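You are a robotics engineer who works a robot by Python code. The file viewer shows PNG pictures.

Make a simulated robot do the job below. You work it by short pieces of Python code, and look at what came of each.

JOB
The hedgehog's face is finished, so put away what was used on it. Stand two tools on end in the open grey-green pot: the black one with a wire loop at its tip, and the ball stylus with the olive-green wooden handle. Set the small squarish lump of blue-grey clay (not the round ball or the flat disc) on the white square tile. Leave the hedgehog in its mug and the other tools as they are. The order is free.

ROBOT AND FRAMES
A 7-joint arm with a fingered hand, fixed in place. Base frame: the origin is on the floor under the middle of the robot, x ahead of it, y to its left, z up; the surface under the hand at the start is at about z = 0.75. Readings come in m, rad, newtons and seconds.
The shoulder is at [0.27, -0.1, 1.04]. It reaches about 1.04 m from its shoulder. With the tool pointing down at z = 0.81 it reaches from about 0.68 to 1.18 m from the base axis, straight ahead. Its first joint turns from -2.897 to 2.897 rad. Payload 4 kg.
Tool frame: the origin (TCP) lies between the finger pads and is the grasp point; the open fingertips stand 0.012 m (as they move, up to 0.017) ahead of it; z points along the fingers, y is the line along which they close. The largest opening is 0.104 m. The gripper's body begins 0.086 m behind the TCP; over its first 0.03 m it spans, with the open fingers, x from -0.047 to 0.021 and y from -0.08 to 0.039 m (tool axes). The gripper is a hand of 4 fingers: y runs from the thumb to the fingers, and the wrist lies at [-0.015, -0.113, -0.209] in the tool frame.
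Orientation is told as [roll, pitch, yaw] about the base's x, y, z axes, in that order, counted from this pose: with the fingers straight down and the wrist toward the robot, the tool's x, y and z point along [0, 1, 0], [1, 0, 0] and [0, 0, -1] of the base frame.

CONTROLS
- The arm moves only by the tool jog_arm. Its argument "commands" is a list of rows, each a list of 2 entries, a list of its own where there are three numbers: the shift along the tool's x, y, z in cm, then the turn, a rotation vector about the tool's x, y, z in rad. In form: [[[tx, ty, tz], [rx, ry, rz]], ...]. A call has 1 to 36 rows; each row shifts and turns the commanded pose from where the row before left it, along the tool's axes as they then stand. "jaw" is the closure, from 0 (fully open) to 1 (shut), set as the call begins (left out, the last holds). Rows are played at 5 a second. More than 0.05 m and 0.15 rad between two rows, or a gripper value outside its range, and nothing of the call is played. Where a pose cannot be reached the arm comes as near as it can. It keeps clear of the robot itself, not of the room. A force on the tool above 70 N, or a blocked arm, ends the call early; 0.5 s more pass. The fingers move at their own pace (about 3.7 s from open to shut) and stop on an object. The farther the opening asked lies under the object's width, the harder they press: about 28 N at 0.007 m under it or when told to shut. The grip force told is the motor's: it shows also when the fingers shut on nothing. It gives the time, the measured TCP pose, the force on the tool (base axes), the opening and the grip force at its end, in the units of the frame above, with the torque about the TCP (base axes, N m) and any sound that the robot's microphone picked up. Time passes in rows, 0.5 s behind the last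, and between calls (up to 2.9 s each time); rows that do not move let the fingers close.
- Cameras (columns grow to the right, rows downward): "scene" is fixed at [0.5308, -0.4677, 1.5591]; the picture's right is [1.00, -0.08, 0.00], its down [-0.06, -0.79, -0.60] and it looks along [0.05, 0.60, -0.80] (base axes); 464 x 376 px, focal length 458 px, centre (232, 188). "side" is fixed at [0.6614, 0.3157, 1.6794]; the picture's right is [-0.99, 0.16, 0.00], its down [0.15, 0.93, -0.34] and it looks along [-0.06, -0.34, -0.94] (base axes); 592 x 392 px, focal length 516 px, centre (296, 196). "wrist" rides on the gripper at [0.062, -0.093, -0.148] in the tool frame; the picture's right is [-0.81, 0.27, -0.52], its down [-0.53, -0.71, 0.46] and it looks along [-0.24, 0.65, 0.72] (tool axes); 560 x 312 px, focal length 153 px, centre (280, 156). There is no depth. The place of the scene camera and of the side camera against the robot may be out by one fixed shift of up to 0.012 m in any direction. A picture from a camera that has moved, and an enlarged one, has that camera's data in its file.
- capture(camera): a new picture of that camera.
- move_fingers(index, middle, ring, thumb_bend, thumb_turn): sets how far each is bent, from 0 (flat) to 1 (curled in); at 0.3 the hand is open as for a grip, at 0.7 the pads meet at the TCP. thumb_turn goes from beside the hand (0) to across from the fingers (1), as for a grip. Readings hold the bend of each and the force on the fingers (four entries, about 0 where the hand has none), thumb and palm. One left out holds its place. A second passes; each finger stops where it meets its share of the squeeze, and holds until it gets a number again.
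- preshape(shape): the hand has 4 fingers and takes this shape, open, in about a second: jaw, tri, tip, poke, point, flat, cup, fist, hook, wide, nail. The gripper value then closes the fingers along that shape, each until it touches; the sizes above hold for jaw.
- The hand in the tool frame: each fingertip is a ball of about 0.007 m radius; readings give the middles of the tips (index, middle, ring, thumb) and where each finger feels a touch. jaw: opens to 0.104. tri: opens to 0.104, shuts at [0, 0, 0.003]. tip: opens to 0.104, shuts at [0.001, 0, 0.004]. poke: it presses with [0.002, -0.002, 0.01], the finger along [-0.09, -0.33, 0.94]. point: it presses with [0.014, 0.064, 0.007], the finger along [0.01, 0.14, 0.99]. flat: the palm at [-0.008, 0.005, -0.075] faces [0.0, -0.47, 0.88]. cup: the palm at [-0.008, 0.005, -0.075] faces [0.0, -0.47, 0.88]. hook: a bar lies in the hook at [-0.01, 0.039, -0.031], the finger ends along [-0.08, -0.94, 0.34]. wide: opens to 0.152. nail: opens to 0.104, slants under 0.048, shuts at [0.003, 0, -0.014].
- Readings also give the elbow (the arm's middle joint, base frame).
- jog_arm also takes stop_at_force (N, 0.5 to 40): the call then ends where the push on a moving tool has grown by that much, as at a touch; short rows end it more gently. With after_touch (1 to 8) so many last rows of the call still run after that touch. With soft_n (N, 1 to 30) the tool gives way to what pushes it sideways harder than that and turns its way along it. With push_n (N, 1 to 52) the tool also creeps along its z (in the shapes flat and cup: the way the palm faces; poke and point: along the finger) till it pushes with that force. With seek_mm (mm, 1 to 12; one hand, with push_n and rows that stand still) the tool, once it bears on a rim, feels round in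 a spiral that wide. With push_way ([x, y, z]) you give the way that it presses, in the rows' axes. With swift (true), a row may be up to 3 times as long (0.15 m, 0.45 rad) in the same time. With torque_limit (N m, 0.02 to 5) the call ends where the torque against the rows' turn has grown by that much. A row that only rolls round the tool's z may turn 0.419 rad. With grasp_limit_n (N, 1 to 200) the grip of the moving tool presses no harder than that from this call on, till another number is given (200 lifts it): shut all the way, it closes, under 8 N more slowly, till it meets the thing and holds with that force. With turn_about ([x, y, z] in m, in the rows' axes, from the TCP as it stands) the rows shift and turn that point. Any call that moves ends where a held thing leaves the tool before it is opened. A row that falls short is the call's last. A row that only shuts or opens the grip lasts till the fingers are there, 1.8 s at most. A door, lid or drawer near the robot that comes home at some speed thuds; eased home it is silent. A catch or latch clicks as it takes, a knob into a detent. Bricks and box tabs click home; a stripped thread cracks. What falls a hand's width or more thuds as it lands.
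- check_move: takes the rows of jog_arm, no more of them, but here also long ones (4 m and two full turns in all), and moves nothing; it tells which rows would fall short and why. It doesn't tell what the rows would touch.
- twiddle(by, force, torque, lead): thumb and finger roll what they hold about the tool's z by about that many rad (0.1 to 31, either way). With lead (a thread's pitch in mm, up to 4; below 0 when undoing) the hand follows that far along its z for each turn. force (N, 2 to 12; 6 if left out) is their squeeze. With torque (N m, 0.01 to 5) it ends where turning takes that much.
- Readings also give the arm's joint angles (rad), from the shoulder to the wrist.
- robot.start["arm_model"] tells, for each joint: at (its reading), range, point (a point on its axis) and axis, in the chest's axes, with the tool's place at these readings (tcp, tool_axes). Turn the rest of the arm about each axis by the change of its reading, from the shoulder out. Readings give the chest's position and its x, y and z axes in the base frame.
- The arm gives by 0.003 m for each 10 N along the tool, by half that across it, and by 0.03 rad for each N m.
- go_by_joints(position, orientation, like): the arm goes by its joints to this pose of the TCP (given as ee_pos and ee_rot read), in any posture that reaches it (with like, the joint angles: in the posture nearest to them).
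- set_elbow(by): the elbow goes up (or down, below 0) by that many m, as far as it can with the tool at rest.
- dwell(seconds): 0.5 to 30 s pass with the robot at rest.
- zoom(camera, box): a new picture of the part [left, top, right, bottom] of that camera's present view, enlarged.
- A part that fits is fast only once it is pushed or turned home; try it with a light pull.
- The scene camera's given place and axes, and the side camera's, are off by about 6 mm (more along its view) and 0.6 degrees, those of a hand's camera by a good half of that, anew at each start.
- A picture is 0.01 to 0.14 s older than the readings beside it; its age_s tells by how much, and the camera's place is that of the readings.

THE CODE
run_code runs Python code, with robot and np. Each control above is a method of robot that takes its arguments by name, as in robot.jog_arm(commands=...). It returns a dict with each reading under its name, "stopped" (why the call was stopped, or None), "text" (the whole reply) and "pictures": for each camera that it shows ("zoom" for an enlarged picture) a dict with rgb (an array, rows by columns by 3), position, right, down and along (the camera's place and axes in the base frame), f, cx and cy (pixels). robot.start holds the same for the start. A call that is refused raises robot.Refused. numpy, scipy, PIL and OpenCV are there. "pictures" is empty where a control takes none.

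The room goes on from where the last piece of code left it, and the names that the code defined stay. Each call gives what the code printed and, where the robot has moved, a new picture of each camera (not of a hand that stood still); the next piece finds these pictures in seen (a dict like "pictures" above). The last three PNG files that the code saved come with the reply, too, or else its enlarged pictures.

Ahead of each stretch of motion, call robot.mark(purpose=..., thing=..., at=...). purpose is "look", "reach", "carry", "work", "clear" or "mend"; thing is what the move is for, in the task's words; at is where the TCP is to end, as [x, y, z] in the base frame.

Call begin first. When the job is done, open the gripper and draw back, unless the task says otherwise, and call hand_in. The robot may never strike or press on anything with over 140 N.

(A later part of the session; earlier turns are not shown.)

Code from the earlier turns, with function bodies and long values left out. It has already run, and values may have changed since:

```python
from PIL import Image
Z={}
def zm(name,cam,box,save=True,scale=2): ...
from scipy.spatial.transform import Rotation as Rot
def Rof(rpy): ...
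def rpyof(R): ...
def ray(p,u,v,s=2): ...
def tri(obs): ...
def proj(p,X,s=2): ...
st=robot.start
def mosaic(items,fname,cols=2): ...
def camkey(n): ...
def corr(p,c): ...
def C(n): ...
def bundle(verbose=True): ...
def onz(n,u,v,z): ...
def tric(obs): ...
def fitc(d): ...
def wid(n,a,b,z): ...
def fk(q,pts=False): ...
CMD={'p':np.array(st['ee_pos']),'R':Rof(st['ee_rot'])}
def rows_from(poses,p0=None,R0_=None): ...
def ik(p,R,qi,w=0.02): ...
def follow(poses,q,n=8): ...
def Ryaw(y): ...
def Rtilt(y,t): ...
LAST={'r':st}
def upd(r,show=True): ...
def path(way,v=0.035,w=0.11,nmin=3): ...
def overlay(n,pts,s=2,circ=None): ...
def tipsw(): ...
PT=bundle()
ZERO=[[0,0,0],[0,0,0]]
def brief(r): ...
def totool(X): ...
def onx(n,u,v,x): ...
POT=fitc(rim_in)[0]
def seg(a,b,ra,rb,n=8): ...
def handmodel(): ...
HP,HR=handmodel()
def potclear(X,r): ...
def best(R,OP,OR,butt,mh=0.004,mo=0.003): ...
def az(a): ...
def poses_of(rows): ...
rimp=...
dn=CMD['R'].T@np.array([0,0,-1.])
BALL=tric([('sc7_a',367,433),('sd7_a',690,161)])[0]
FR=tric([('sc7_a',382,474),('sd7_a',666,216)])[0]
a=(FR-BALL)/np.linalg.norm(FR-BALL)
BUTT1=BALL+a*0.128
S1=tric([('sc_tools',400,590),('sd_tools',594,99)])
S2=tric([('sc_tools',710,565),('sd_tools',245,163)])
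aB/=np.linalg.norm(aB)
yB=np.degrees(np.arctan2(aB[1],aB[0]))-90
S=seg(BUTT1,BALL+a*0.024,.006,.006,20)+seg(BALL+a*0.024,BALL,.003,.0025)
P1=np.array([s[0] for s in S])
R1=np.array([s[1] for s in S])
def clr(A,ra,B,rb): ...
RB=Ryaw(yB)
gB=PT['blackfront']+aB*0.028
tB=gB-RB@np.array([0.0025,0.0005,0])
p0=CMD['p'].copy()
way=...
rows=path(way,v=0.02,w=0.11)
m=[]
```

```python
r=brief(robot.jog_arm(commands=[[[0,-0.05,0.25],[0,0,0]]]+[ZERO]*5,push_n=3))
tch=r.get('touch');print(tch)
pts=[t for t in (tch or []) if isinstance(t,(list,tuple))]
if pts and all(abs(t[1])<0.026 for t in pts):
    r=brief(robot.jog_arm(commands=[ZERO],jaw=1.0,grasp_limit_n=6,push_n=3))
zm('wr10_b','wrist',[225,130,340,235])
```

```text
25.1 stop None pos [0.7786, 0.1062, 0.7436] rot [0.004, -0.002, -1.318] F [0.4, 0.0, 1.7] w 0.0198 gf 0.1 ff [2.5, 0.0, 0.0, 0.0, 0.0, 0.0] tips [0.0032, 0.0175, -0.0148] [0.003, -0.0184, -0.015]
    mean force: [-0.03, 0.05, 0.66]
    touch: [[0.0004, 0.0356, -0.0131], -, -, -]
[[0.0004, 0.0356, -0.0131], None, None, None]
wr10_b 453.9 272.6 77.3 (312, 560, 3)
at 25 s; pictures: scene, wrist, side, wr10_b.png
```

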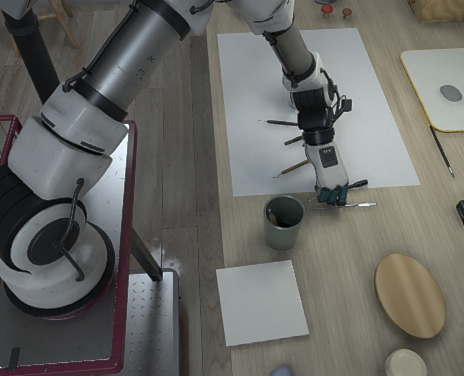

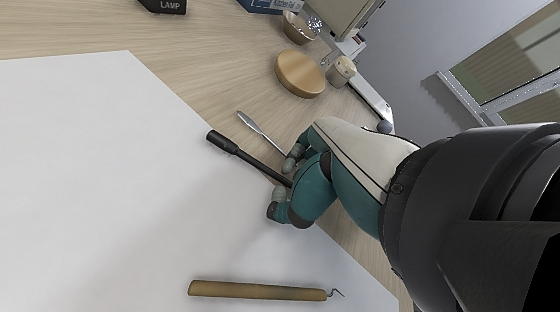

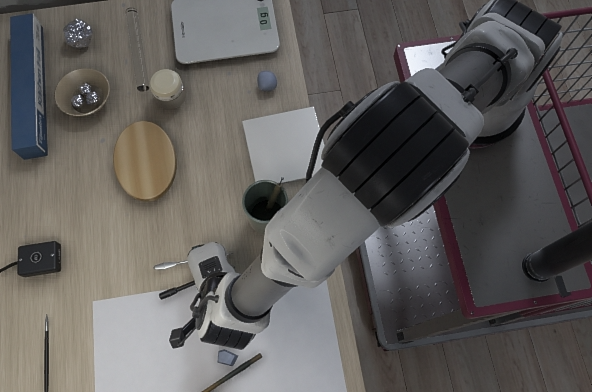

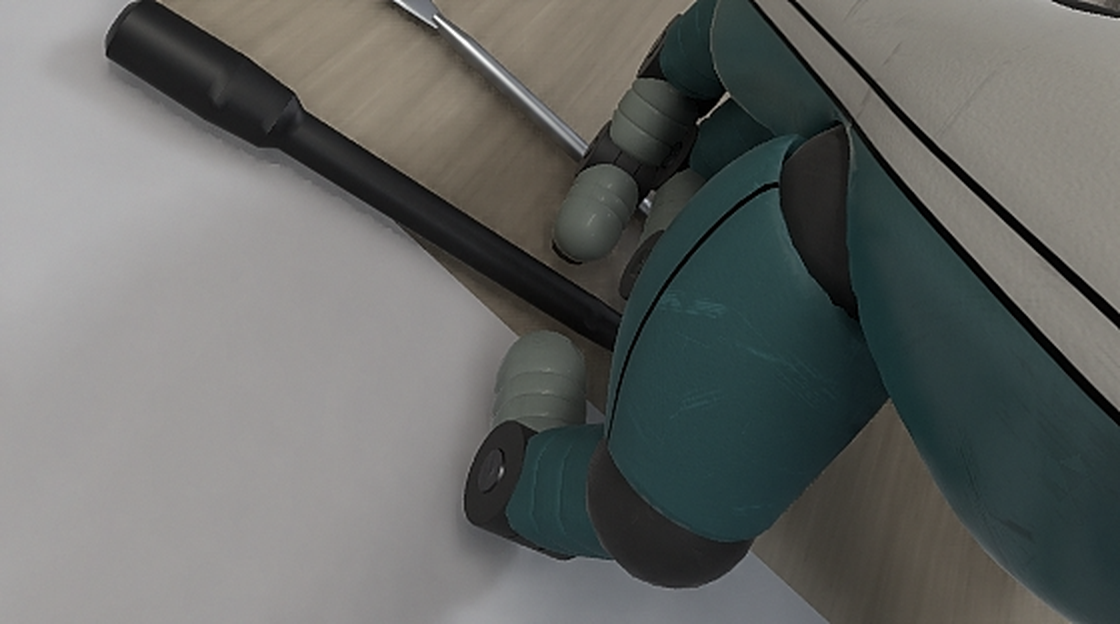

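```python
r=brief(robot.jog_arm(commands=[[[0,-0.08,0],[-0.035,0,0]]],turn_about=[0,-0.008,-0.008]))
if r['finger forces'][0]<1.0:
    r=brief(robot.jog_arm(commands=[ZERO],jaw=1.0,grasp_limit_n=6))
zm('wr11_b','wrist',[225,130,340,235])
```

```text
26.5 stop None pos [0.7785, 0.109, 0.7447] rot [0.001, -0.033, -1.317] F [0.9, 0.8, 1.1] w 0.0184 gf 0.0 ff [0.2, 0.0, 0.0, 0.0, 0.0, 0.1] tips [0.0033, 0.0166, -0.0128] [0.0035, -0.0164, -0.0153]
    touch: [[0.0058, 0.013, -0.006], -, -, -]
28.0 stop None pos [0.7785, 0.1088, 0.7444] rot [0.001, -0.033, -1.317] F [-1.1, -0.4, 1.3] w 0.0021 gf 5.6 ff [5.0, 0.0, 0.0, 0.0, 4.8, 0.1] tips [0.0041, 0.0059, -0.013] [0.0027, -0.012, -0.0143]
    mean force: [-0.07, 0.18, 1.38]
    touch: [[0.003, 0.0009, -0.0124], -, -, [0.0025, -0.0072, -0.0119]]
wr11_b 453.9 272.6 77.3 (312, 560, 3)
at 28 s; pictures: scene, wrist, side, wr11_b.png
```

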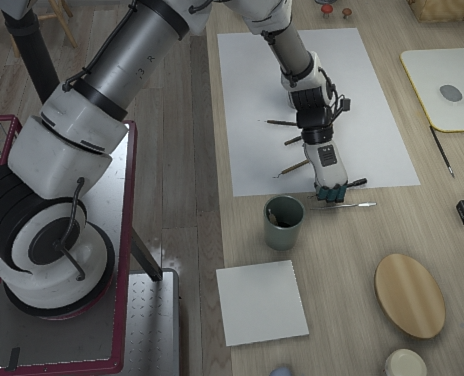

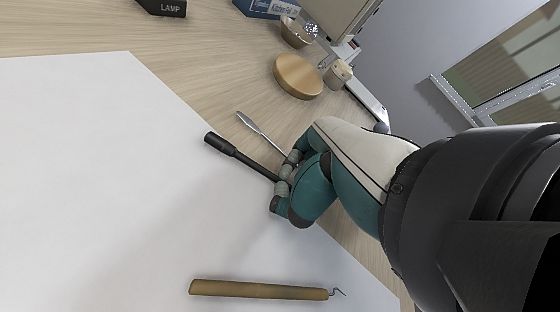

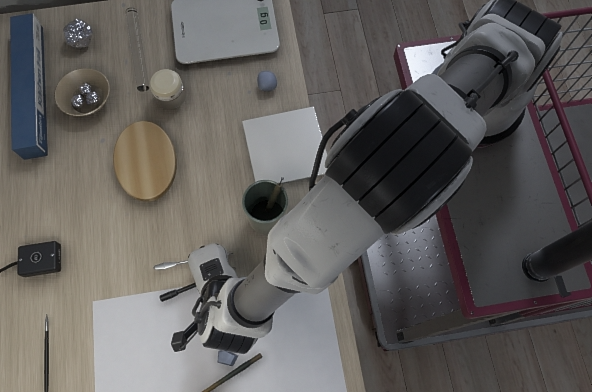

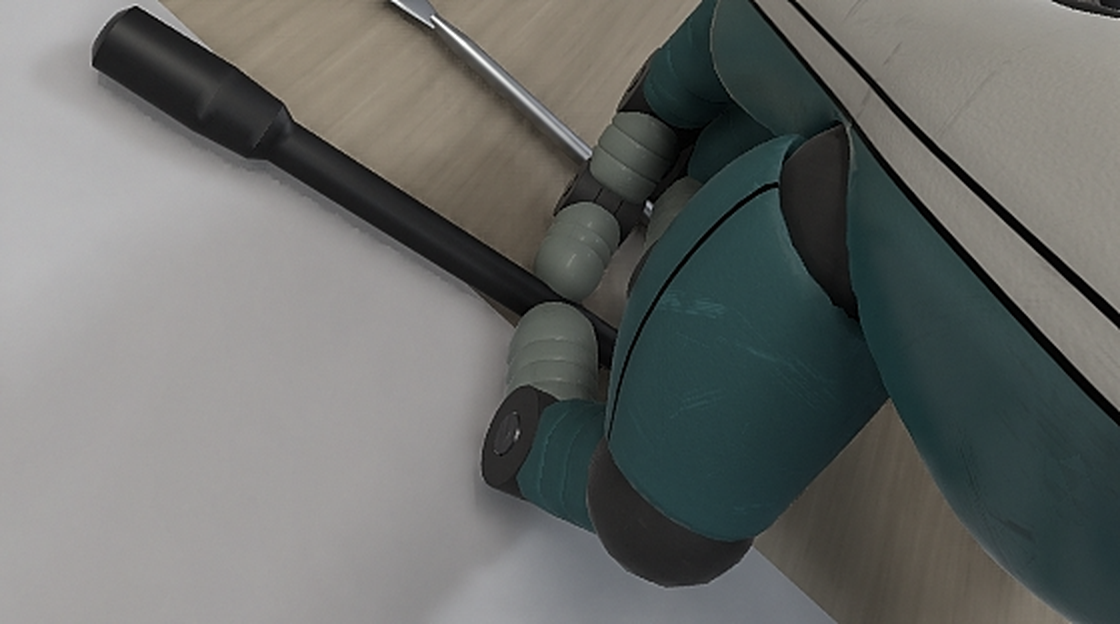

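```python
robot.mark(purpose='carry',thing='black tool with a wire loop at its tip',at=[float(POT[0])+0.002,float(POT[1])-0.022,0.849])
up=CMD['R'].T@np.array([0,0,1.])
r=brief(robot.jog_arm(commands=[[list(map(float,up*d)),[0,0,0]] for d in(0.6,0.8,0.8,0.8,0.8)]))
zm('wr12_b','wrist',[190,110,340,240],save=False);zm('sc12_a','scene',[295,142,382,212],save=False);zm('sd12_a','side',[130,240,262,330],save=False)
T5=tipsw()
for n in('wr12_b','sc12_a','sd12_a'): overlay(n,[PT[k]+[0,0,0.038] for k in('looptip','blackbutt')]+[PT['steeltip'],PT['steelend']],circ=[(T5[0],0.007),(T5[3],0.008)])
```

```text
29.4 stop None pos [0.7781, 0.1081, 0.7822] rot [0.001, -0.033, -1.317] F [-0.3, -0.1, -0.1] w 0.0021 gf 5.4 ff [4.5, 0.0, 0.0, 0.0, 4.3, 0.0] tips [0.0041, 0.0059, -0.013] [0.0026, -0.0119, -0.0145]
    touch: [[0.0032, 0.0003, -0.0104], -, -, [0.0017, -0.0072, -0.0113]]
wr12_b 366.6 316.0 110.4 (312, 560, 3)
sc12_a 2441.9 -336.0 246.7 (376, 464, 3)
sd12_a 2249.1 731.6 -191.6 (392, 592, 3)
at 29 s; pictures: scene, wrist, side, wr12_b.png, sc12_a.png, sd12_a.png
```

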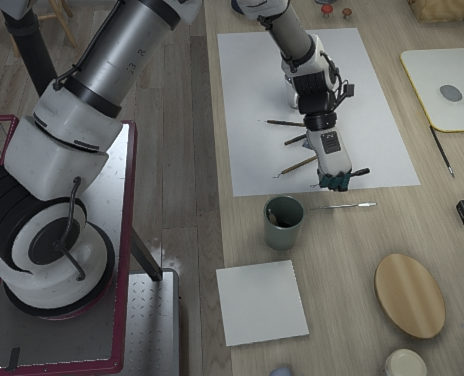

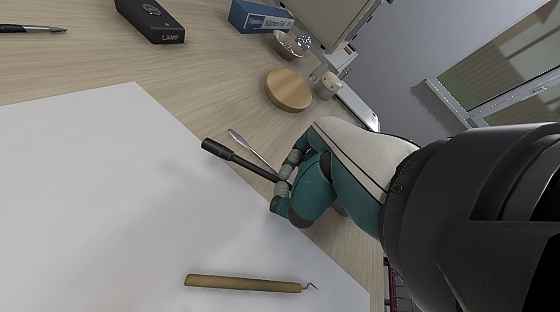

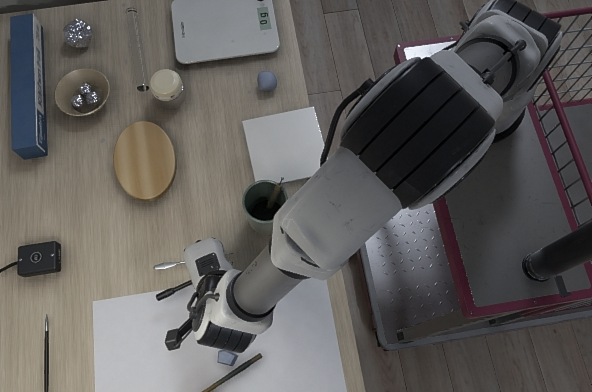

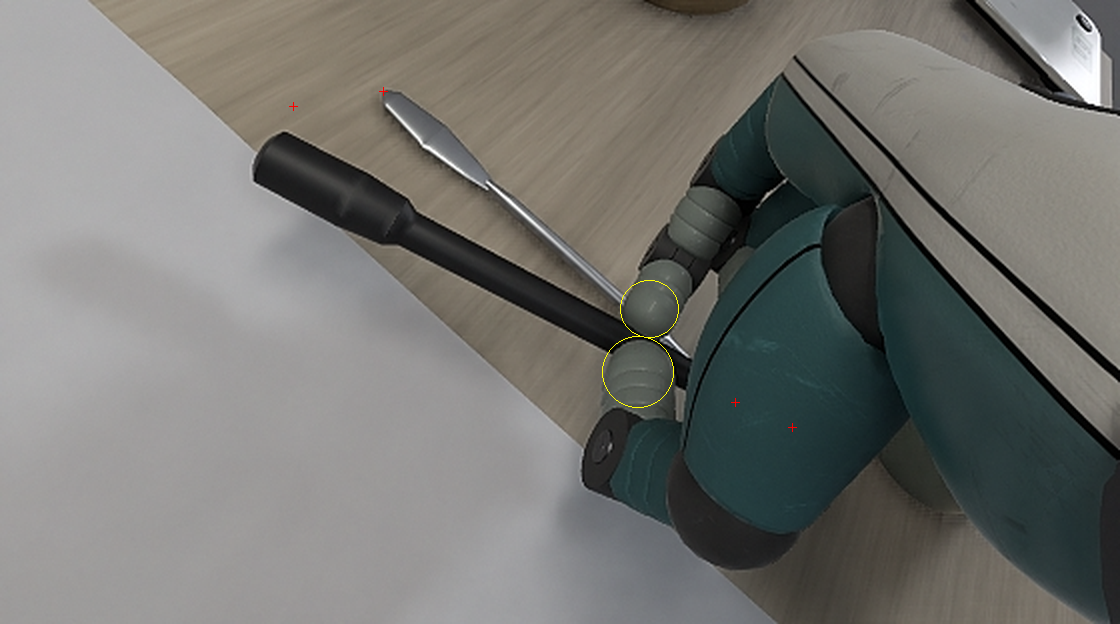

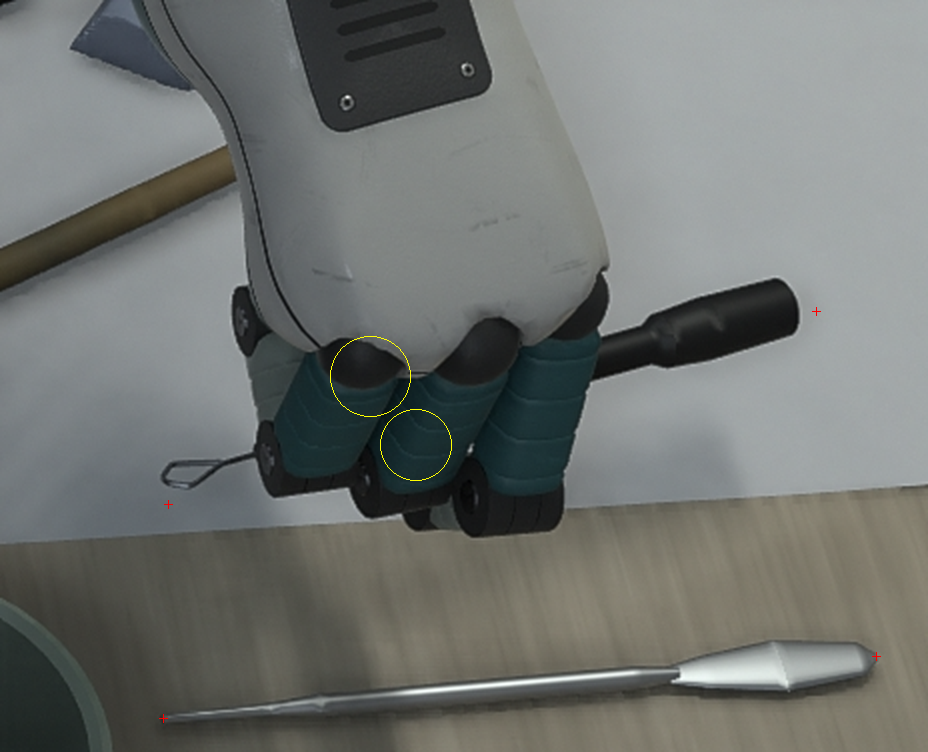

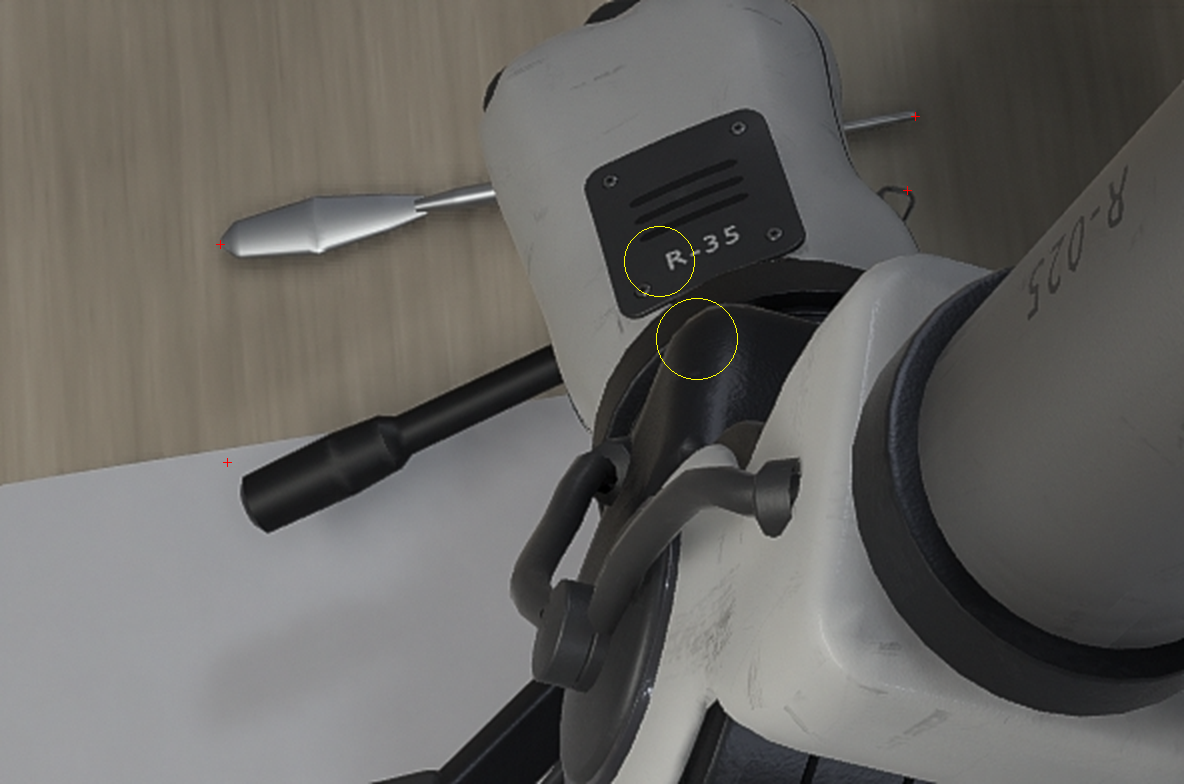

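```python
Xb,e=tric([('wr12_b',263,154),('sd12_a',248,507),('sc12_a',791,303)]);buttT2=totool(Xb);print(buttT2,e)
Xl,e=tric([('sd12_a',913,197),('sc12_a',162,476)]);loopT=totool(Xl);print(loopT,e)
ax2=(buttT2-loopT)/np.linalg.norm(buttT2-loopT);print(ax2)
S=seg(buttT2,buttT2-ax2*0.033,.0063,.0063,6)+seg(buttT2-ax2*.033,buttT2-ax2*.12,.004,.004,16)+seg(buttT2-ax2*.12,loopT,.002,.004,4);OP2=np.array([s[0] for s in S]);OR2=np.array([s[1] for s in S])
res=[]
for y in(-90,-76,-60,-45,-30,-15,0):
    bst=None
    for t in(68,72,75):
        R=Rtilt(y,t)
        for bx in np.arange(-0.02,0.021,0.004):
            for by in np.arange(-0.02,0.021,0.004):
                if np.hypot(bx,by)>0.0205: continue
                p=np.r_[POT[0]+bx,POT[1]+by,0.759]-R@buttT2
                H=p+HP@R.T;O=p+OP2@R.T
                c=(clr(H,HR,P1,R1),clr(O,OR2,P1,R1),potclear(O,OR2).min(),potclear(H,HR).min())
                sc=min(c[0],c[1],c[2]+0.004)
                if bst is None or sc>bst[0]: bst=(sc,y,t,bx,by,np.array(c),p)
        print(np.round(bst[:5],4),bst[5],bst[6]);bst=None
zm('sc13_a','scene',[245,185,325,260],save=False);zm('sd13_a','side',[215,165,315,235],save=False)
for n in('sc13_a','sd13_a'): overlay(n,rimp+[BALL,BUTT1])
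```

```text
[ 0.0957 -0.0069 -0.0066] [0.7, 0.4, 0.5]
[-0.047  -0.0023 -0.0144] [0.1, 0.1]
[ 0.998  -0.0325  0.0547]
[  0.0041 -90.      68.       0.02     0.    ] [ 0.0041  0.0112  0.0064 -0.0003] [0.6389 0.0036 0.8453]
[  0.0104 -90.      72.       0.02     0.    ] [0.0104 0.0131 0.0064 0.0009] [0.6451 0.0036 0.848 ]
[  0.0115 -90.      75.       0.016    0.008 ] [0.0115 0.0145 0.0085 0.0007] [0.6458 0.0116 0.8498]
[  0.008 -76.     68.      0.02    0.004] [ 0.008   0.0095  0.006  -0.0002] [ 0.6419 -0.0023  0.8453]
[  0.0113 -76.      72.       0.016    0.008 ] [0.0113 0.0142 0.0085 0.0007] [0.6438 0.0031 0.848 ]
[  0.0133 -76.      75.       0.012    0.012 ] [0.0133 0.0151 0.0095 0.0005] [0.6444 0.0083 0.8498]
[  0.0097 -60.      68.       0.02     0.004 ] [ 0.0097  0.0104  0.006  -0.0003] [ 0.648  -0.0125  0.8453]
[  0.0132 -60.      72.       0.012    0.012 ] [0.0132 0.0138 0.0095 0.0007] [ 0.6453 -0.0014  0.848 ]
[  0.0135 -60.      75.       0.012    0.012 ] [0.0179 0.0151 0.0095 0.001 ] [0.6494 0.001  0.8498]
[  0.0101 -45.      68.       0.012    0.016 ] [ 0.0101  0.0102  0.0064 -0.0004] [ 0.6481 -0.008   0.8453]
[  0.0135 -45.      72.       0.012    0.012 ] [0.0135 0.0137 0.0095 0.0008] [ 0.6525 -0.0077  0.848 ]
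[  0.0139 -45.      75.       0.004    0.016 ] [0.0169 0.0142 0.0099 0.0005] [ 0.6478 -0.0004  0.8498]
[  0.0076 -30.      68.       0.012    0.016 ] [ 0.0076  0.0147  0.0064 -0.0003] [ 0.6579 -0.0133  0.8453]
[  0.0121 -30.      72.       0.008    0.016 ] [0.0121 0.0145 0.0085 0.0008] [ 0.657 -0.008  0.848]
[  0.0139 -30.      75.       0.004    0.016 ] [0.0151 0.0142 0.0099 0.001 ] [ 0.6553 -0.0039  0.8498]
[  0.0041 -15.      68.       0.004    0.02  ] [ 0.0041  0.0142  0.006  -0.0003] [ 0.6607 -0.0118  0.8453]
[  0.01  -15.     72.      0.004   0.02 ] [0.0107 0.0164 0.006  0.0008] [ 0.6623 -0.0059  0.848 ]
[  0.0125 -15.      75.       0.008    0.016 ] [0.0133 0.0165 0.0085 0.0017] [ 0.6675 -0.0053  0.8498]
[-0.0014  0.     68.      0.004   0.02  ] [-0.0014  0.0156  0.006  -0.0004] [ 0.6718 -0.0114  0.8453]
[ 0.0051  0.     72.      0.004   0.02  ] [0.0051 0.0175 0.006  0.001 ] [ 0.6718 -0.0053  0.848 ]
[ 0.01   0.    75.     0.004  0.02 ] [0.01   0.0187 0.006  0.0017] [ 0.6718 -0.0006  0.8498]
sc13_a 2295.4 -33.7 15.0 (376, 464, 3)
sd13_a 2891.7 469.6 173.6 (392, 592, 3)
at 29 s; pictures: sc13_a.png, sd13_a.png
```

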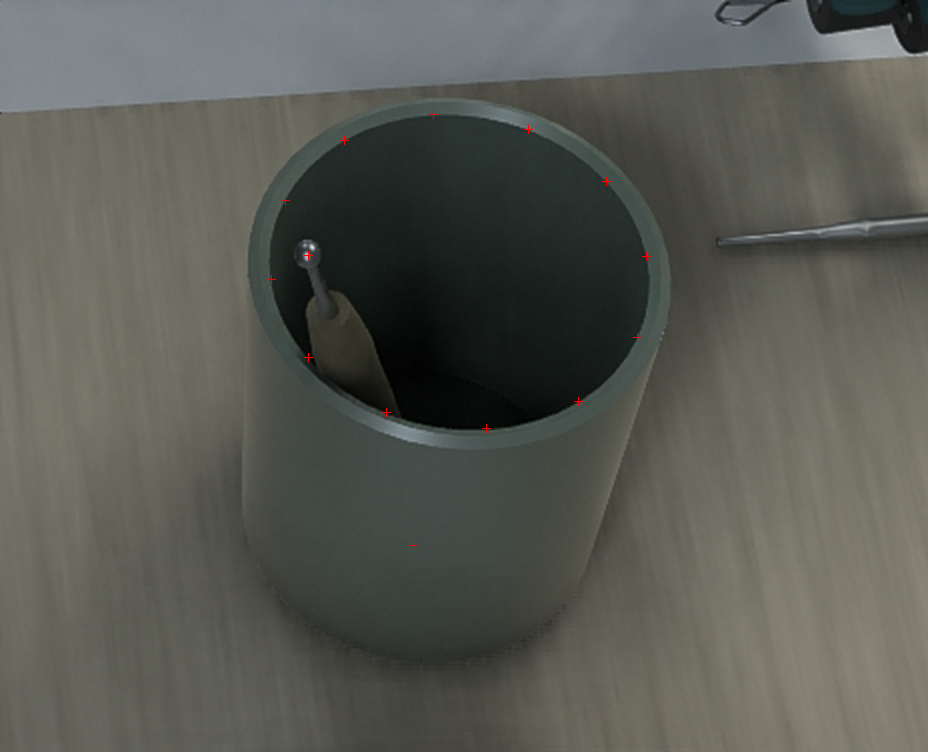

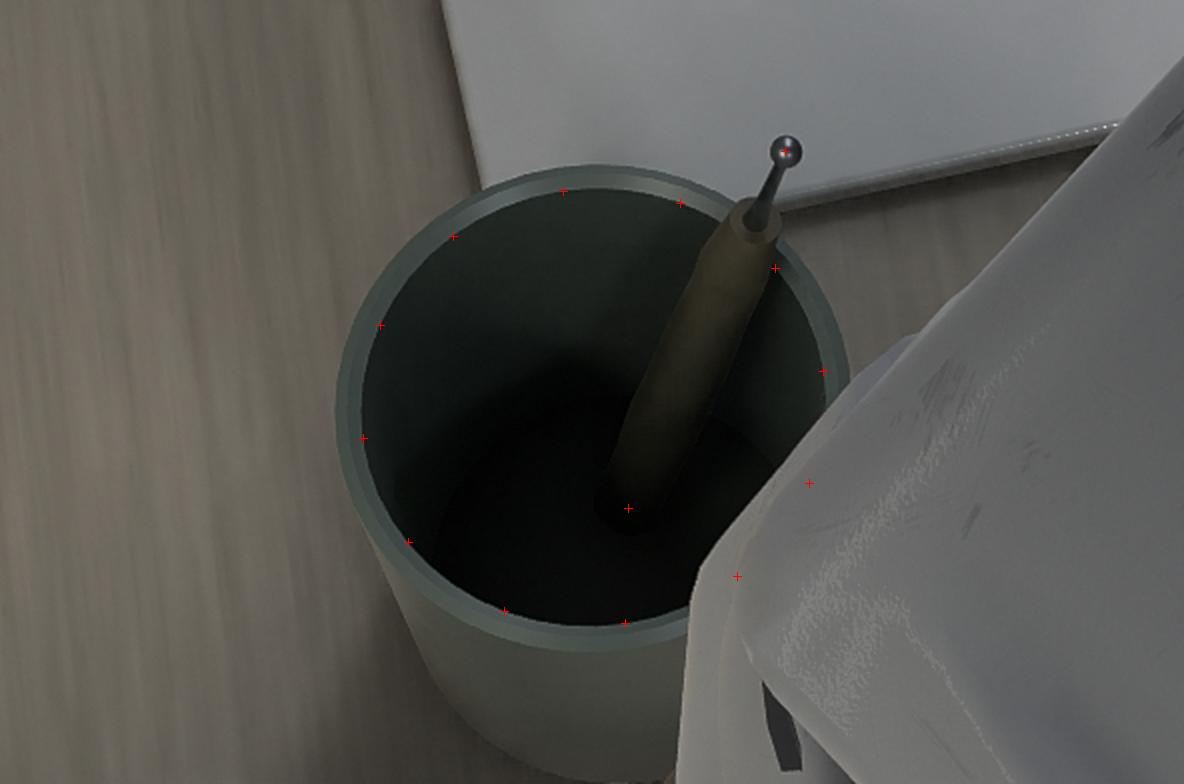

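```python
RI2=Rtilt(-80,78)@Rot.from_rotvec([0,0,0.03]).as_matrix()
pI2=np.r_[POT[0]+0.005,POT[1]+0.014,0.759]-RI2@buttT2
print(pI2,'axis',RI2@-ax2,clr(pI2+HP@RI2.T,HR,P1,R1),clr(pI2+OP2@RI2.T,OR2,P1,R1),potclear(pI2+HP@RI2.T,HR).min())
p0=CMD['p'].copy()
way=[(p0+[-0.012,-0.008,0.085],Rtilt(-76,18)),([0.725,0.07,0.955],Rtilt(-78,55)),(pI2+[0.006,0.001,0.108],RI2),(pI2+[0,0,0.014],RI2)]
rows=path(way,v=0.022,w=0.10);print(len(rows));m=[]
for p,R in poses_of(rows):
    H=p+HP@R.T;O=p+OP2@R.T
    m.append((clr(H,HR,P1,R1),clr(O,OR2,P1,R1),potclear(O,OR2).min(),potclear(H,HR).min()));print(p,p+R@buttT2,np.round(m[-1],3))
ck=robot.check_move(commands=rows)['text'];print(ck)
if np.min(m)>0.007 and ck.startswith('every row'):
    r=brief(robot.jog_arm(commands=rows));print(r['joint angles'])
    zm('wr14_b','wrist',[180,100,360,260],save=False);zm('sc14_a','scene',[238,150,348,255],save=False);zm('sd14_a','side',[195,160,327,250],save=False)
    T6=tipsw()
    for n in('wr14_b','sc14_a','sd14_a'): overlay(n,rimp+[CMD['p']+CMD['R']@buttT2,CMD['p']+CMD['R']@loopT],circ=[(T6[0],0.007),(T6[3],0.008)])
```

```text
[0.6406 0.016  0.8514] axis [-0.1513 -0.0293  0.9881] 0.011291318698927221 0.013885407468057094 0.0007258999503343497
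21
[0.7776 0.1078 0.7892] [0.8686 0.1387 0.7936] [0.118 0.121 0.07  0.063]
[0.776  0.1068 0.8058] [0.8672 0.1375 0.8053] [0.122 0.124 0.069 0.063]
[0.7731 0.1049 0.829 ] [0.864  0.1352 0.821 ] [0.128 0.128 0.067 0.067]
[0.7697 0.1025 0.8502] [0.8597 0.1324 0.8343] [0.132 0.131 0.073 0.077]
[0.7658 0.0999 0.8687] [0.8542 0.129  0.8446] [0.136 0.134 0.083 0.088]
[0.7614 0.0968 0.8865] [0.8474 0.1251 0.8539] [0.143 0.139 0.097 0.102]
[0.7565 0.0932 0.9046] [0.839  0.1203 0.8632] [0.148 0.144 0.112 0.109]
[0.7509 0.089  0.9216] [0.8289 0.1146 0.8715] [0.154 0.15  0.123 0.116]
[0.7443 0.0841 0.9364] [0.8169 0.108  0.8779] [0.157 0.156 0.127 0.122]
[0.7367 0.0785 0.9476] [0.8031 0.1005 0.8816] [0.154 0.16  0.122 0.126]
[0.728  0.0721 0.9541] [0.7876 0.0921 0.8814] [0.148 0.156 0.11  0.125]
[0.7149 0.0629 0.9562] [0.767  0.0804 0.8772] [0.135 0.142 0.089 0.12 ]
[0.6927 0.0474 0.9577] [0.7351 0.0617 0.8725] [0.114 0.11  0.054 0.114]
[0.6687 0.0309 0.9587] [0.7016 0.042  0.869 ] [0.093 0.074 0.025 0.112]
[0.6509 0.0193 0.9593] [0.6773 0.0282 0.8673] [0.081 0.047 0.024 0.109]
[0.6455 0.0168 0.958 ] [0.6708 0.0253 0.8656] [0.077 0.04  0.025 0.107]
[0.6434 0.0164 0.9453] [0.6686 0.025  0.8528] [0.065 0.035 0.017 0.095]
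[0.6418 0.0161 0.9221] [0.6671 0.0247 0.8296] [0.045 0.028 0.013 0.071]
[0.6409 0.016  0.892 ] [0.6661 0.0246 0.7996] [0.026 0.021 0.013 0.041]
[0.6406 0.016  0.8722] [0.6659 0.0245 0.7797] [0.018 0.017 0.012 0.021]
[0.6406 0.016  0.8654] [0.6659 0.0245 0.773 ] [0.015 0.016 0.012 0.015]
every row is in reach
fingertips at the last pose, as now bent (base frame): [[0.655, 0.013, 0.863], [0.694, 0.029, 0.884], [0.697, 0.032, 0.902], [0.653, 0.031, 0.865]]
34.0 stop None pos [0.64, 0.0172, 0.8614] rot [-1.361, -0.033, -1.404] F [-0.8, -0.7, -0.3] w 0.0021 gf 6.0 ff [4.9, 0.0, 0.0, 0.1, 4.5, 0.0] tips [0.0041, 0.0059, -0.013] [0.0026, -0.0119, -0.0145]
    touch: [[0.0036, 0.0014, -0.0108], -, -, [0.0014, -0.0064, -0.0118]]
[-0.545, 1.033, -0.14, 1.583, -0.346, 1.88, 1.436]
wr14_b 297.8 299.5 109.2 (312, 560, 3)
sc14_a 1639.5 13.6 136.1 (376, 464, 3)
sd14_a 2249.1 448.4 156.8 (392, 592, 3)
at 34 s; pictures: scene, wrist, side, wr14_b.png, sc14_a.png, sd14_a.png
```

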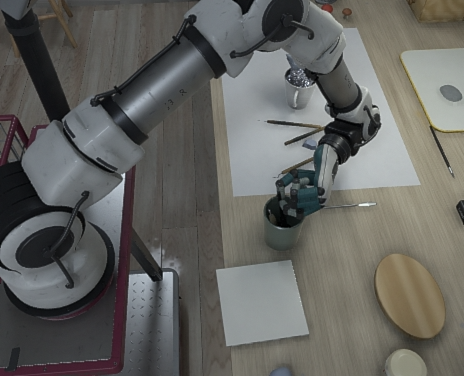

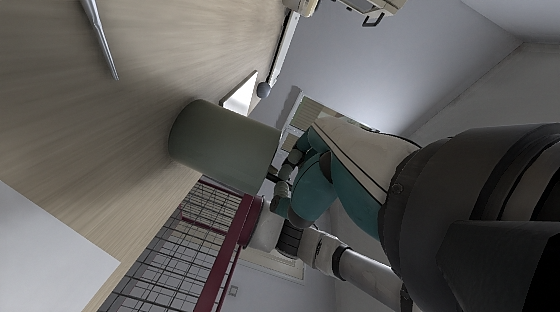

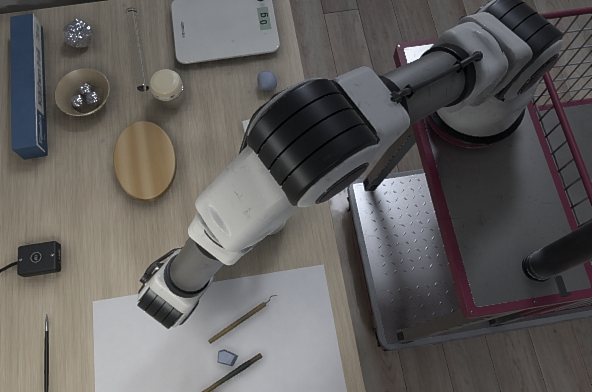

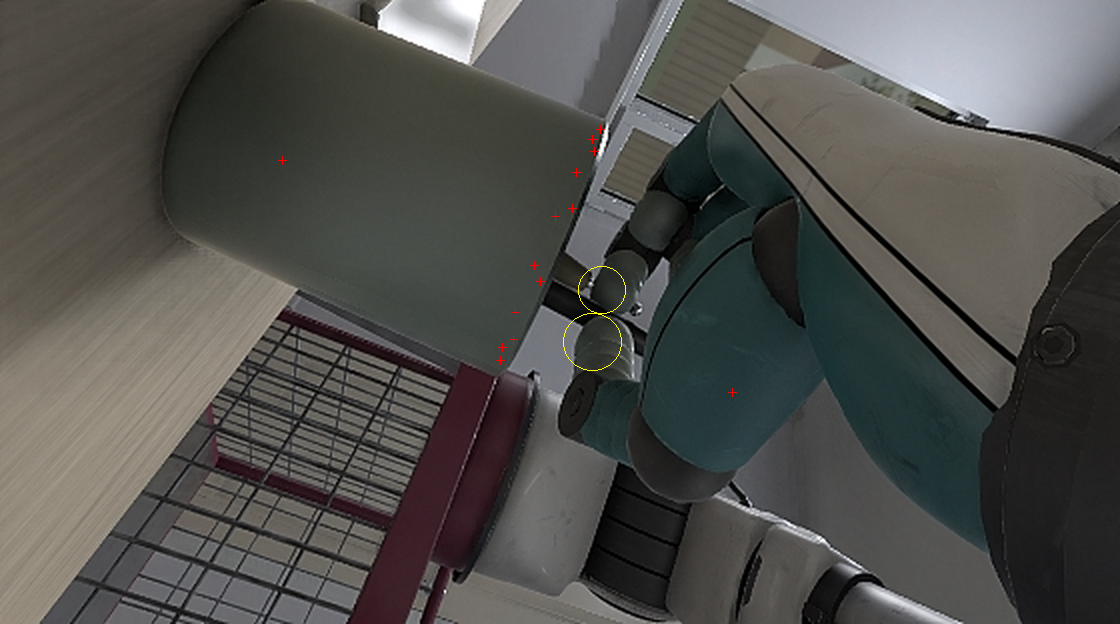

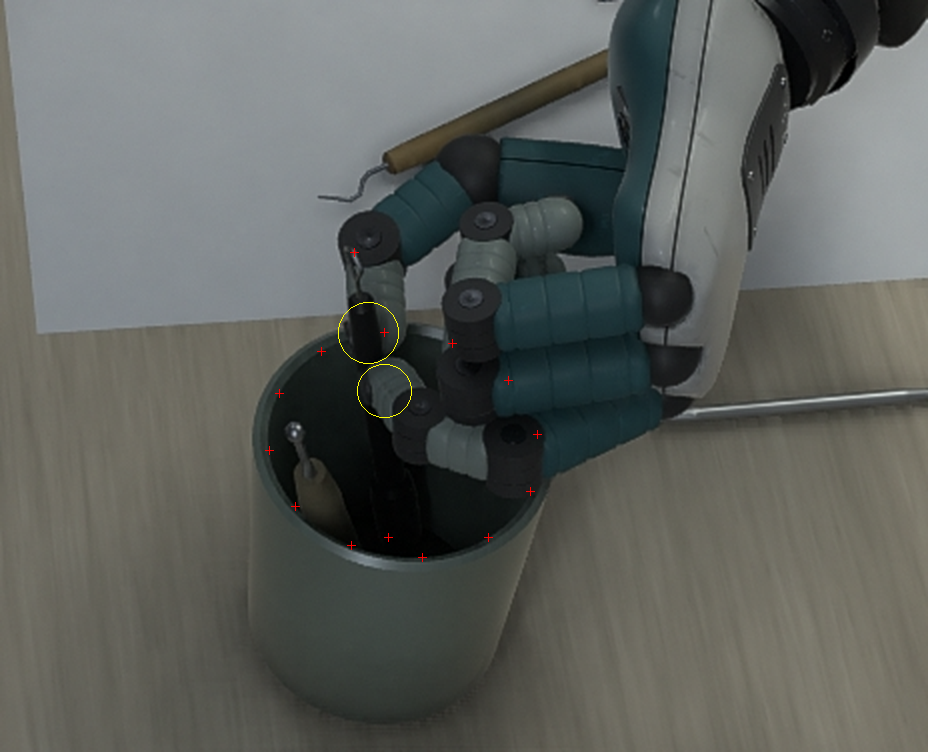

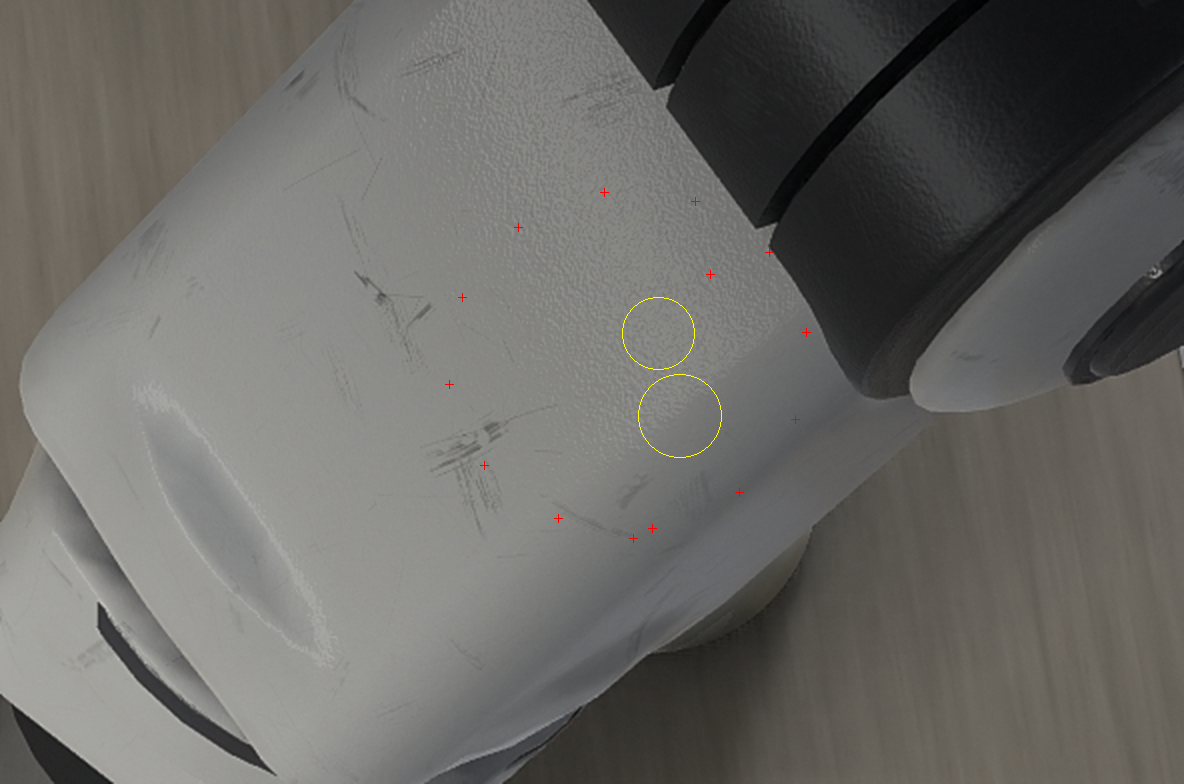

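```python
dn=CMD['R'].T@np.array([0,0,-1.])
r=brief(robot.jog_arm(commands=[[list(map(float,dn*d)),[0,0,0]] for d in(0.5,0.4)],stop_at_force=3))
robot.mark(purpose='clear',thing='black tool with a wire loop at its tip',at=[0.68,0.03,0.89])
r=brief(robot.jog_arm(commands=[ZERO],jaw=0.84))
zm('sc15_a','scene',[238,150,348,255]);zm('wr15_b','wrist',[220,120,340,240]);zm('sd15_lump','side',[178,325,277,391])
```

```text
34.8 stop None pos [0.6412, 0.0161, 0.8559] rot [-1.357, -0.033, -1.405] F [-0.1, 0.1, -0.6] w 0.0021 gf 5.8 ff [4.9, 0.1, 0.0, 0.0, 4.5, 0.1] tips [0.0041, 0.0059, -0.013] [0.0026, -0.0119, -0.0145]
    touch: [[0.0027, 0.0006, -0.0116], -, -, [0.0023, -0.0056, -0.0121]]
35.9 stop None pos [0.6409, 0.0163, 0.8554] rot [-1.357, -0.033, -1.405] F [0.3, 0.7, 0.2] w 0.0173 gf 0.1 ff [0.0, 0.0, 0.0, 0.0, 0.1, 0.0] tips [0.0032, 0.0162, -0.0123] [0.002, -0.0163, -0.0155]
    mean force: [-0.08, -0.04, 0.07]
sc15_a 1639.5 13.6 136.1 (376, 464, 3)
wr15_b 397.1 280.0 93.6 (312, 560, 3)
sd15_lump 3066.9 702.8 -766.2 (392, 592, 3)
at 36 s; pictures: scene, wrist, side, sc15_a.png, wr15_b.png, sd15_lump.png
```

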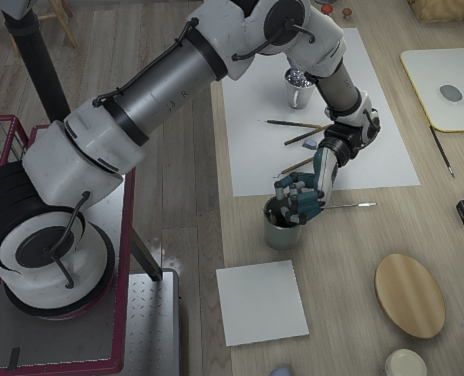

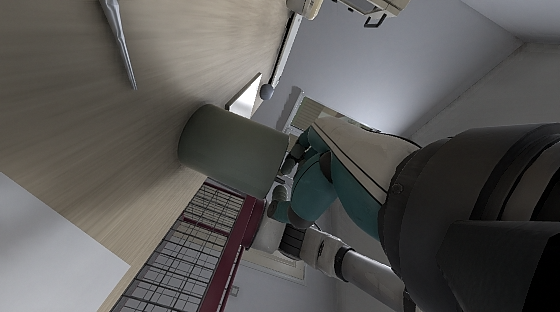

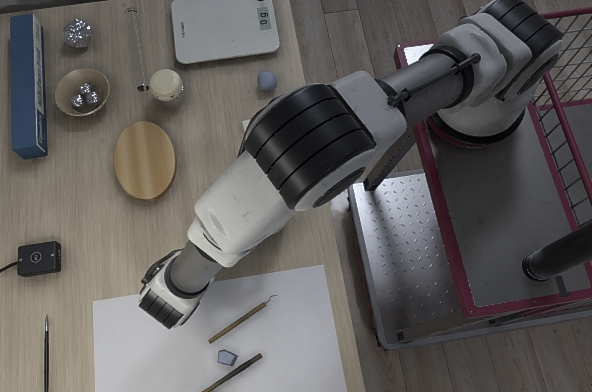

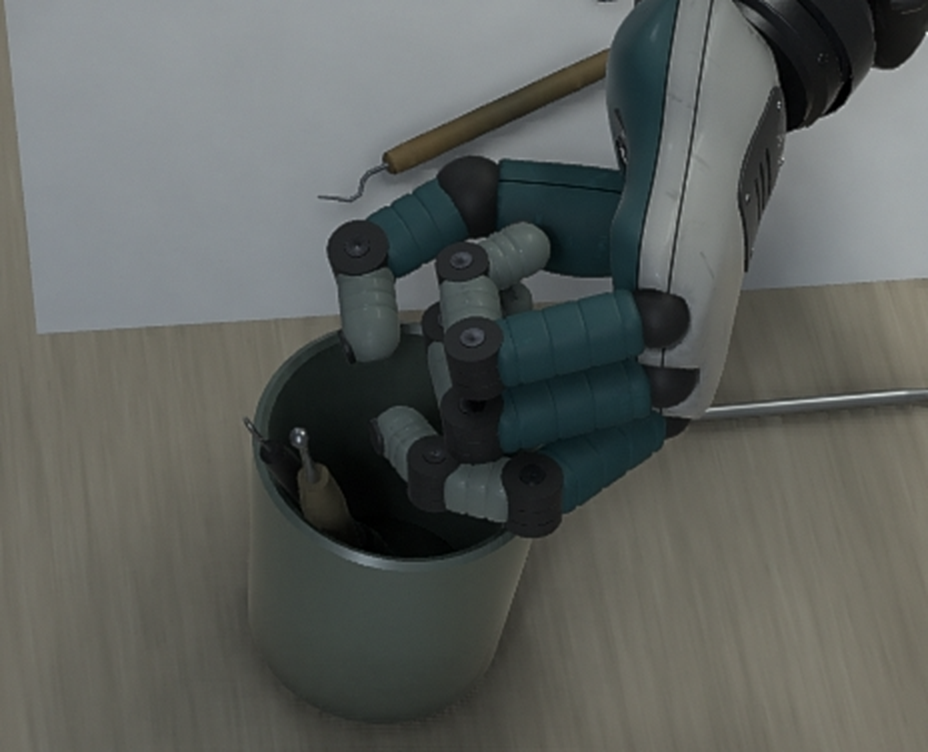

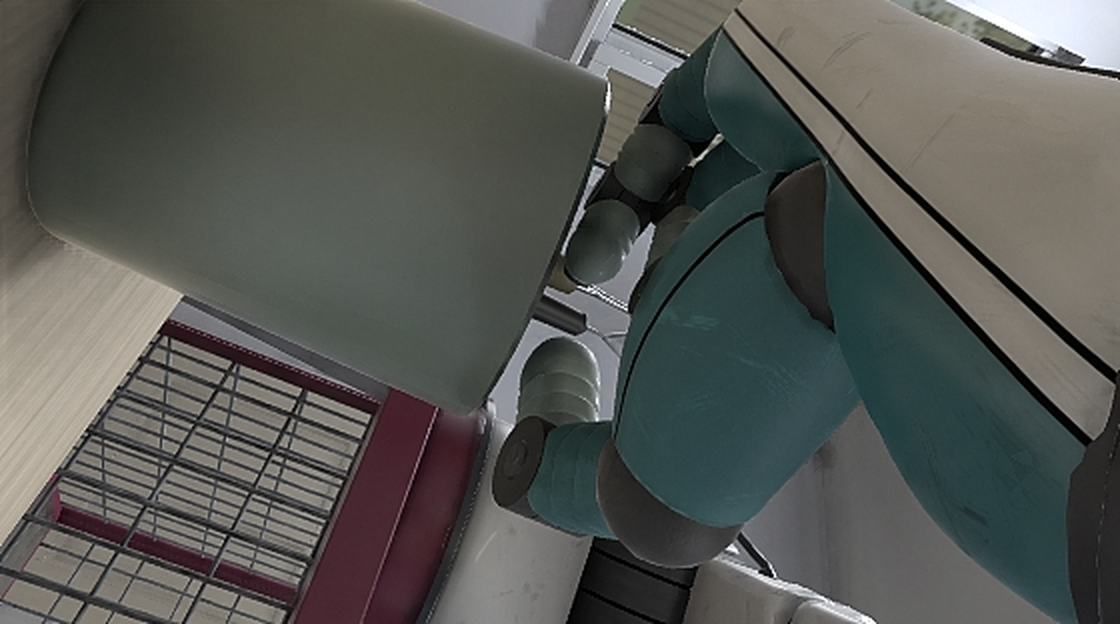

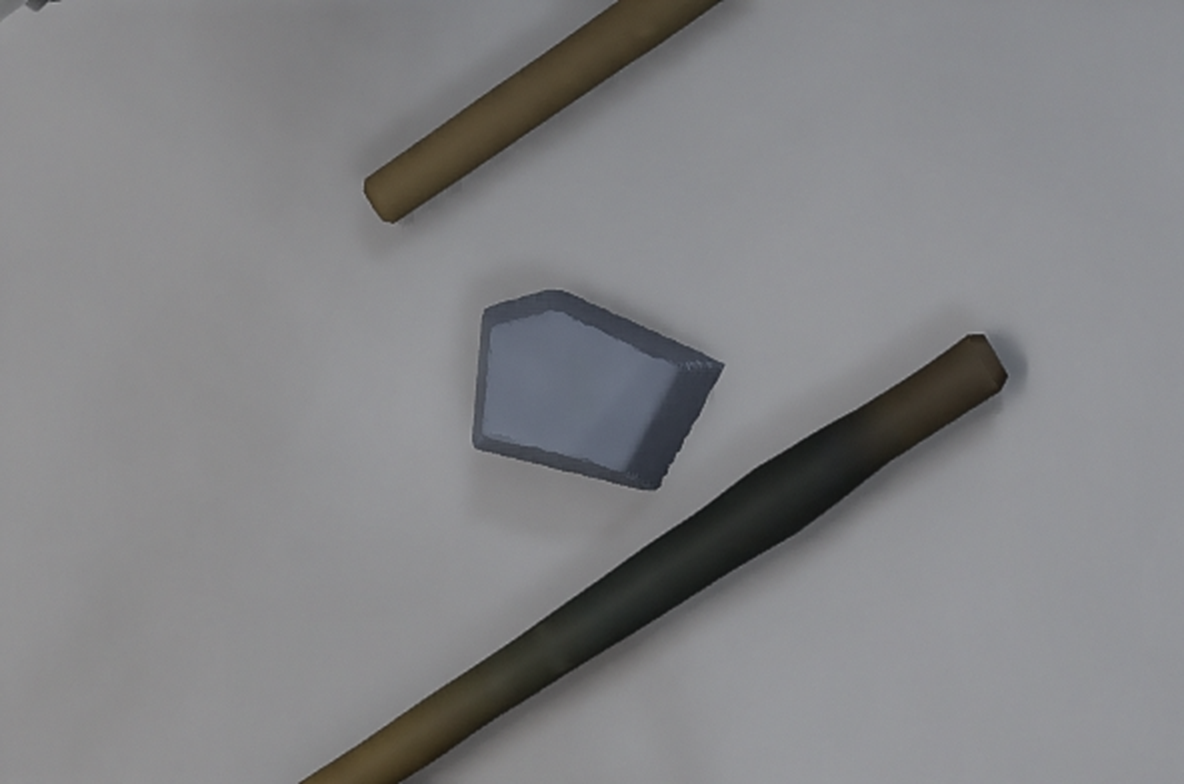

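```python
LOOP,e=tric([('sc15_a',247,418),('wr15_b',628,344)]);print('loop',LOOP,e, tric([('sc15_a',271,447),('wr15_b',583,325)]))
zt=0.751
LB=np.array([onz('sd15_lump',u,v,zt) for u,v in[(724,364),(555,289),(484,309),(473,447),(658,491)]]);print(LB)
DARK=np.array([onz('sd15_lump',u,v,zt+0.005) for u,v in[(994,356),(772,502),(560,650),(350,783)]])
Z['wr0']=st['pictures']['wrist']
im=Image.fromarray(Z['wr0']['rgb']).crop((170,80,250,150)).resize((960,840),Image.BICUBIC);im.save('wr0c.png')
tile=(PT['tileA']+PT['tileC'])/2;print('tile',tile)
gL=np.array([0.768,0.2505,0.763]);q=np.array(LAST['r']['joint angles'])
for name,(y,t,y2) in {'a':(-116.5,22,-116.5),'b':(-116.5,15,-116.5),'c':(-116.5,22,0),'d':(63.5,0,30),'e':(63.5,0,0),'f':(63.5,0,63.5)}.items():
    poses=[([0.70,0.04,0.90],Rtilt(-80,65)),(gL+[0,0,0.1],Rtilt(y,t)),(gL,Rtilt(y,t)),(gL+[0,0,0.15],Rtilt(y,t)),(tile+[0,0,0.15],Rtilt(y2,t)),(tile+[0,0,0.012],Rtilt(y2,t))]
    o=follow(poses,q);print(name,[ (x[0].round(2),round(x[1],3)) for x in (o[2],o[4],o[5])])
    print('   ',robot.check_move(commands=rows_from(poses))['text'].split('\n')[0])
```

```text
loop [ 0.616  -0.0085  0.8808] [2.2, 2.2] (array([ 0.6225, -0.005 ,  0.8646]), [0.4, 0.4])
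[[0.7445 0.2518 0.751 ]
 [0.7676 0.2376 0.751 ]
 [0.7781 0.2387 0.751 ]
 [0.7816 0.2576 0.751 ]
 [0.7559 0.2677 0.751 ]]
tile [ 0.6043 -0.1275  0.756 ]
a [(array([-0.73,  1.23, -0.26,  0.98,  0.18,  1.69,  2.4 ]), np.float64(0.0)), (array([-0.52,  0.49, -0.51,  2.16, -0.21,  1.16,  2.04]), np.float64(0.0)), (array([-0.45,  0.8 , -0.42,  2.16, -0.12,  0.87,  2.06]), np.float64(0.0))]
    every row is in reach
b [(array([-0.78,  1.19, -0.29,  1.06,  0.14,  1.6 ,  2.47]), np.float64(0.0)), (array([-0.6 ,  0.45, -0.55,  2.22, -0.25,  1.08,  2.16]), np.float64(0.0)), (array([-0.51,  0.77, -0.45,  2.22, -0.15,  0.76,  2.18]), np.float64(0.0))]
    every row is in reach
c [(array([-0.73,  1.23, -0.26,  0.98,  0.18,  1.69,  2.4 ]), np.float64(0.0)), (array([-0.66,  0.16, -0.52,  2.57, -1.55,  0.34,  1.54]), np.float64(0.48)), (array([-0.69,  0.75, -0.52,  2.57, -2.69,  0.47,  2.96]), np.float64(0.513))]
    would fall short: row 5, 6 (row 5: joint 4 at its end (1 is at the shoulder); short by 0.064 m and 0.314 rad; no clear posture reaches the last pose from here; it does with the tool turned by [0.0, 0.489, -0.192] rad about the base axes)
d [(array([-0.19,  0.86,  0.38,  1.92, -0.93, -0.17,  0.23]), np.float64(0.0)), (array([ 1.07,  0.22,  0.75,  2.57, -1.79, -0.35,  0.96]), np.float64(0.226)), (array([ 0.62,  0.66,  0.24,  2.57, -0.87, -0.52, -0.14]), np.float64(0.257))]
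    would fall short: row 5, 6 (row 5: joint 4 at its end (1 is at the shoulder); short by 0.104 m and 0.14 rad; no clear posture reaches the last pose from here; it does with the tool turned by [0.07, 0.244, 0.0] rad about the base axes)
e [(array([-0.19,  0.86,  0.38,  1.92, -0.93, -0.17,  0.23]), np.float64(0.0)), (array([ 1.  ,  0.16,  0.85,  2.57, -0.37,  0.01,  0.17]), np.float64(0.455)), (array([ 0.89,  0.79,  0.75,  2.57,  0.52, -0.56, -0.95]), np.float64(0.529))]
    would fall short: row 5, 6 (row 5: joint 4 at its end (1 is at the shoulder); short by 0.145 m and 0.384 rad; no clear posture reaches the last pose from here; it does with the tool turned by [0.0, 0.524, 0.0] rad about the base axes)
f [(array([-0.19,  0.86,  0.38,  1.92, -0.93, -0.17,  0.23]), np.float64(0.0)), (array([ 1.59,  1.02,  1.56,  2.49, -0.88,  0.54, -0.53]), np.float64(0.0)), (array([ 1.23,  0.94,  0.9 ,  2.5 , -1.29,  0.05, -0.38]), np.float64(0.0))]
    every row is in reach
at 36 s; pictures: scene, wrist, side, wr0c.png
```

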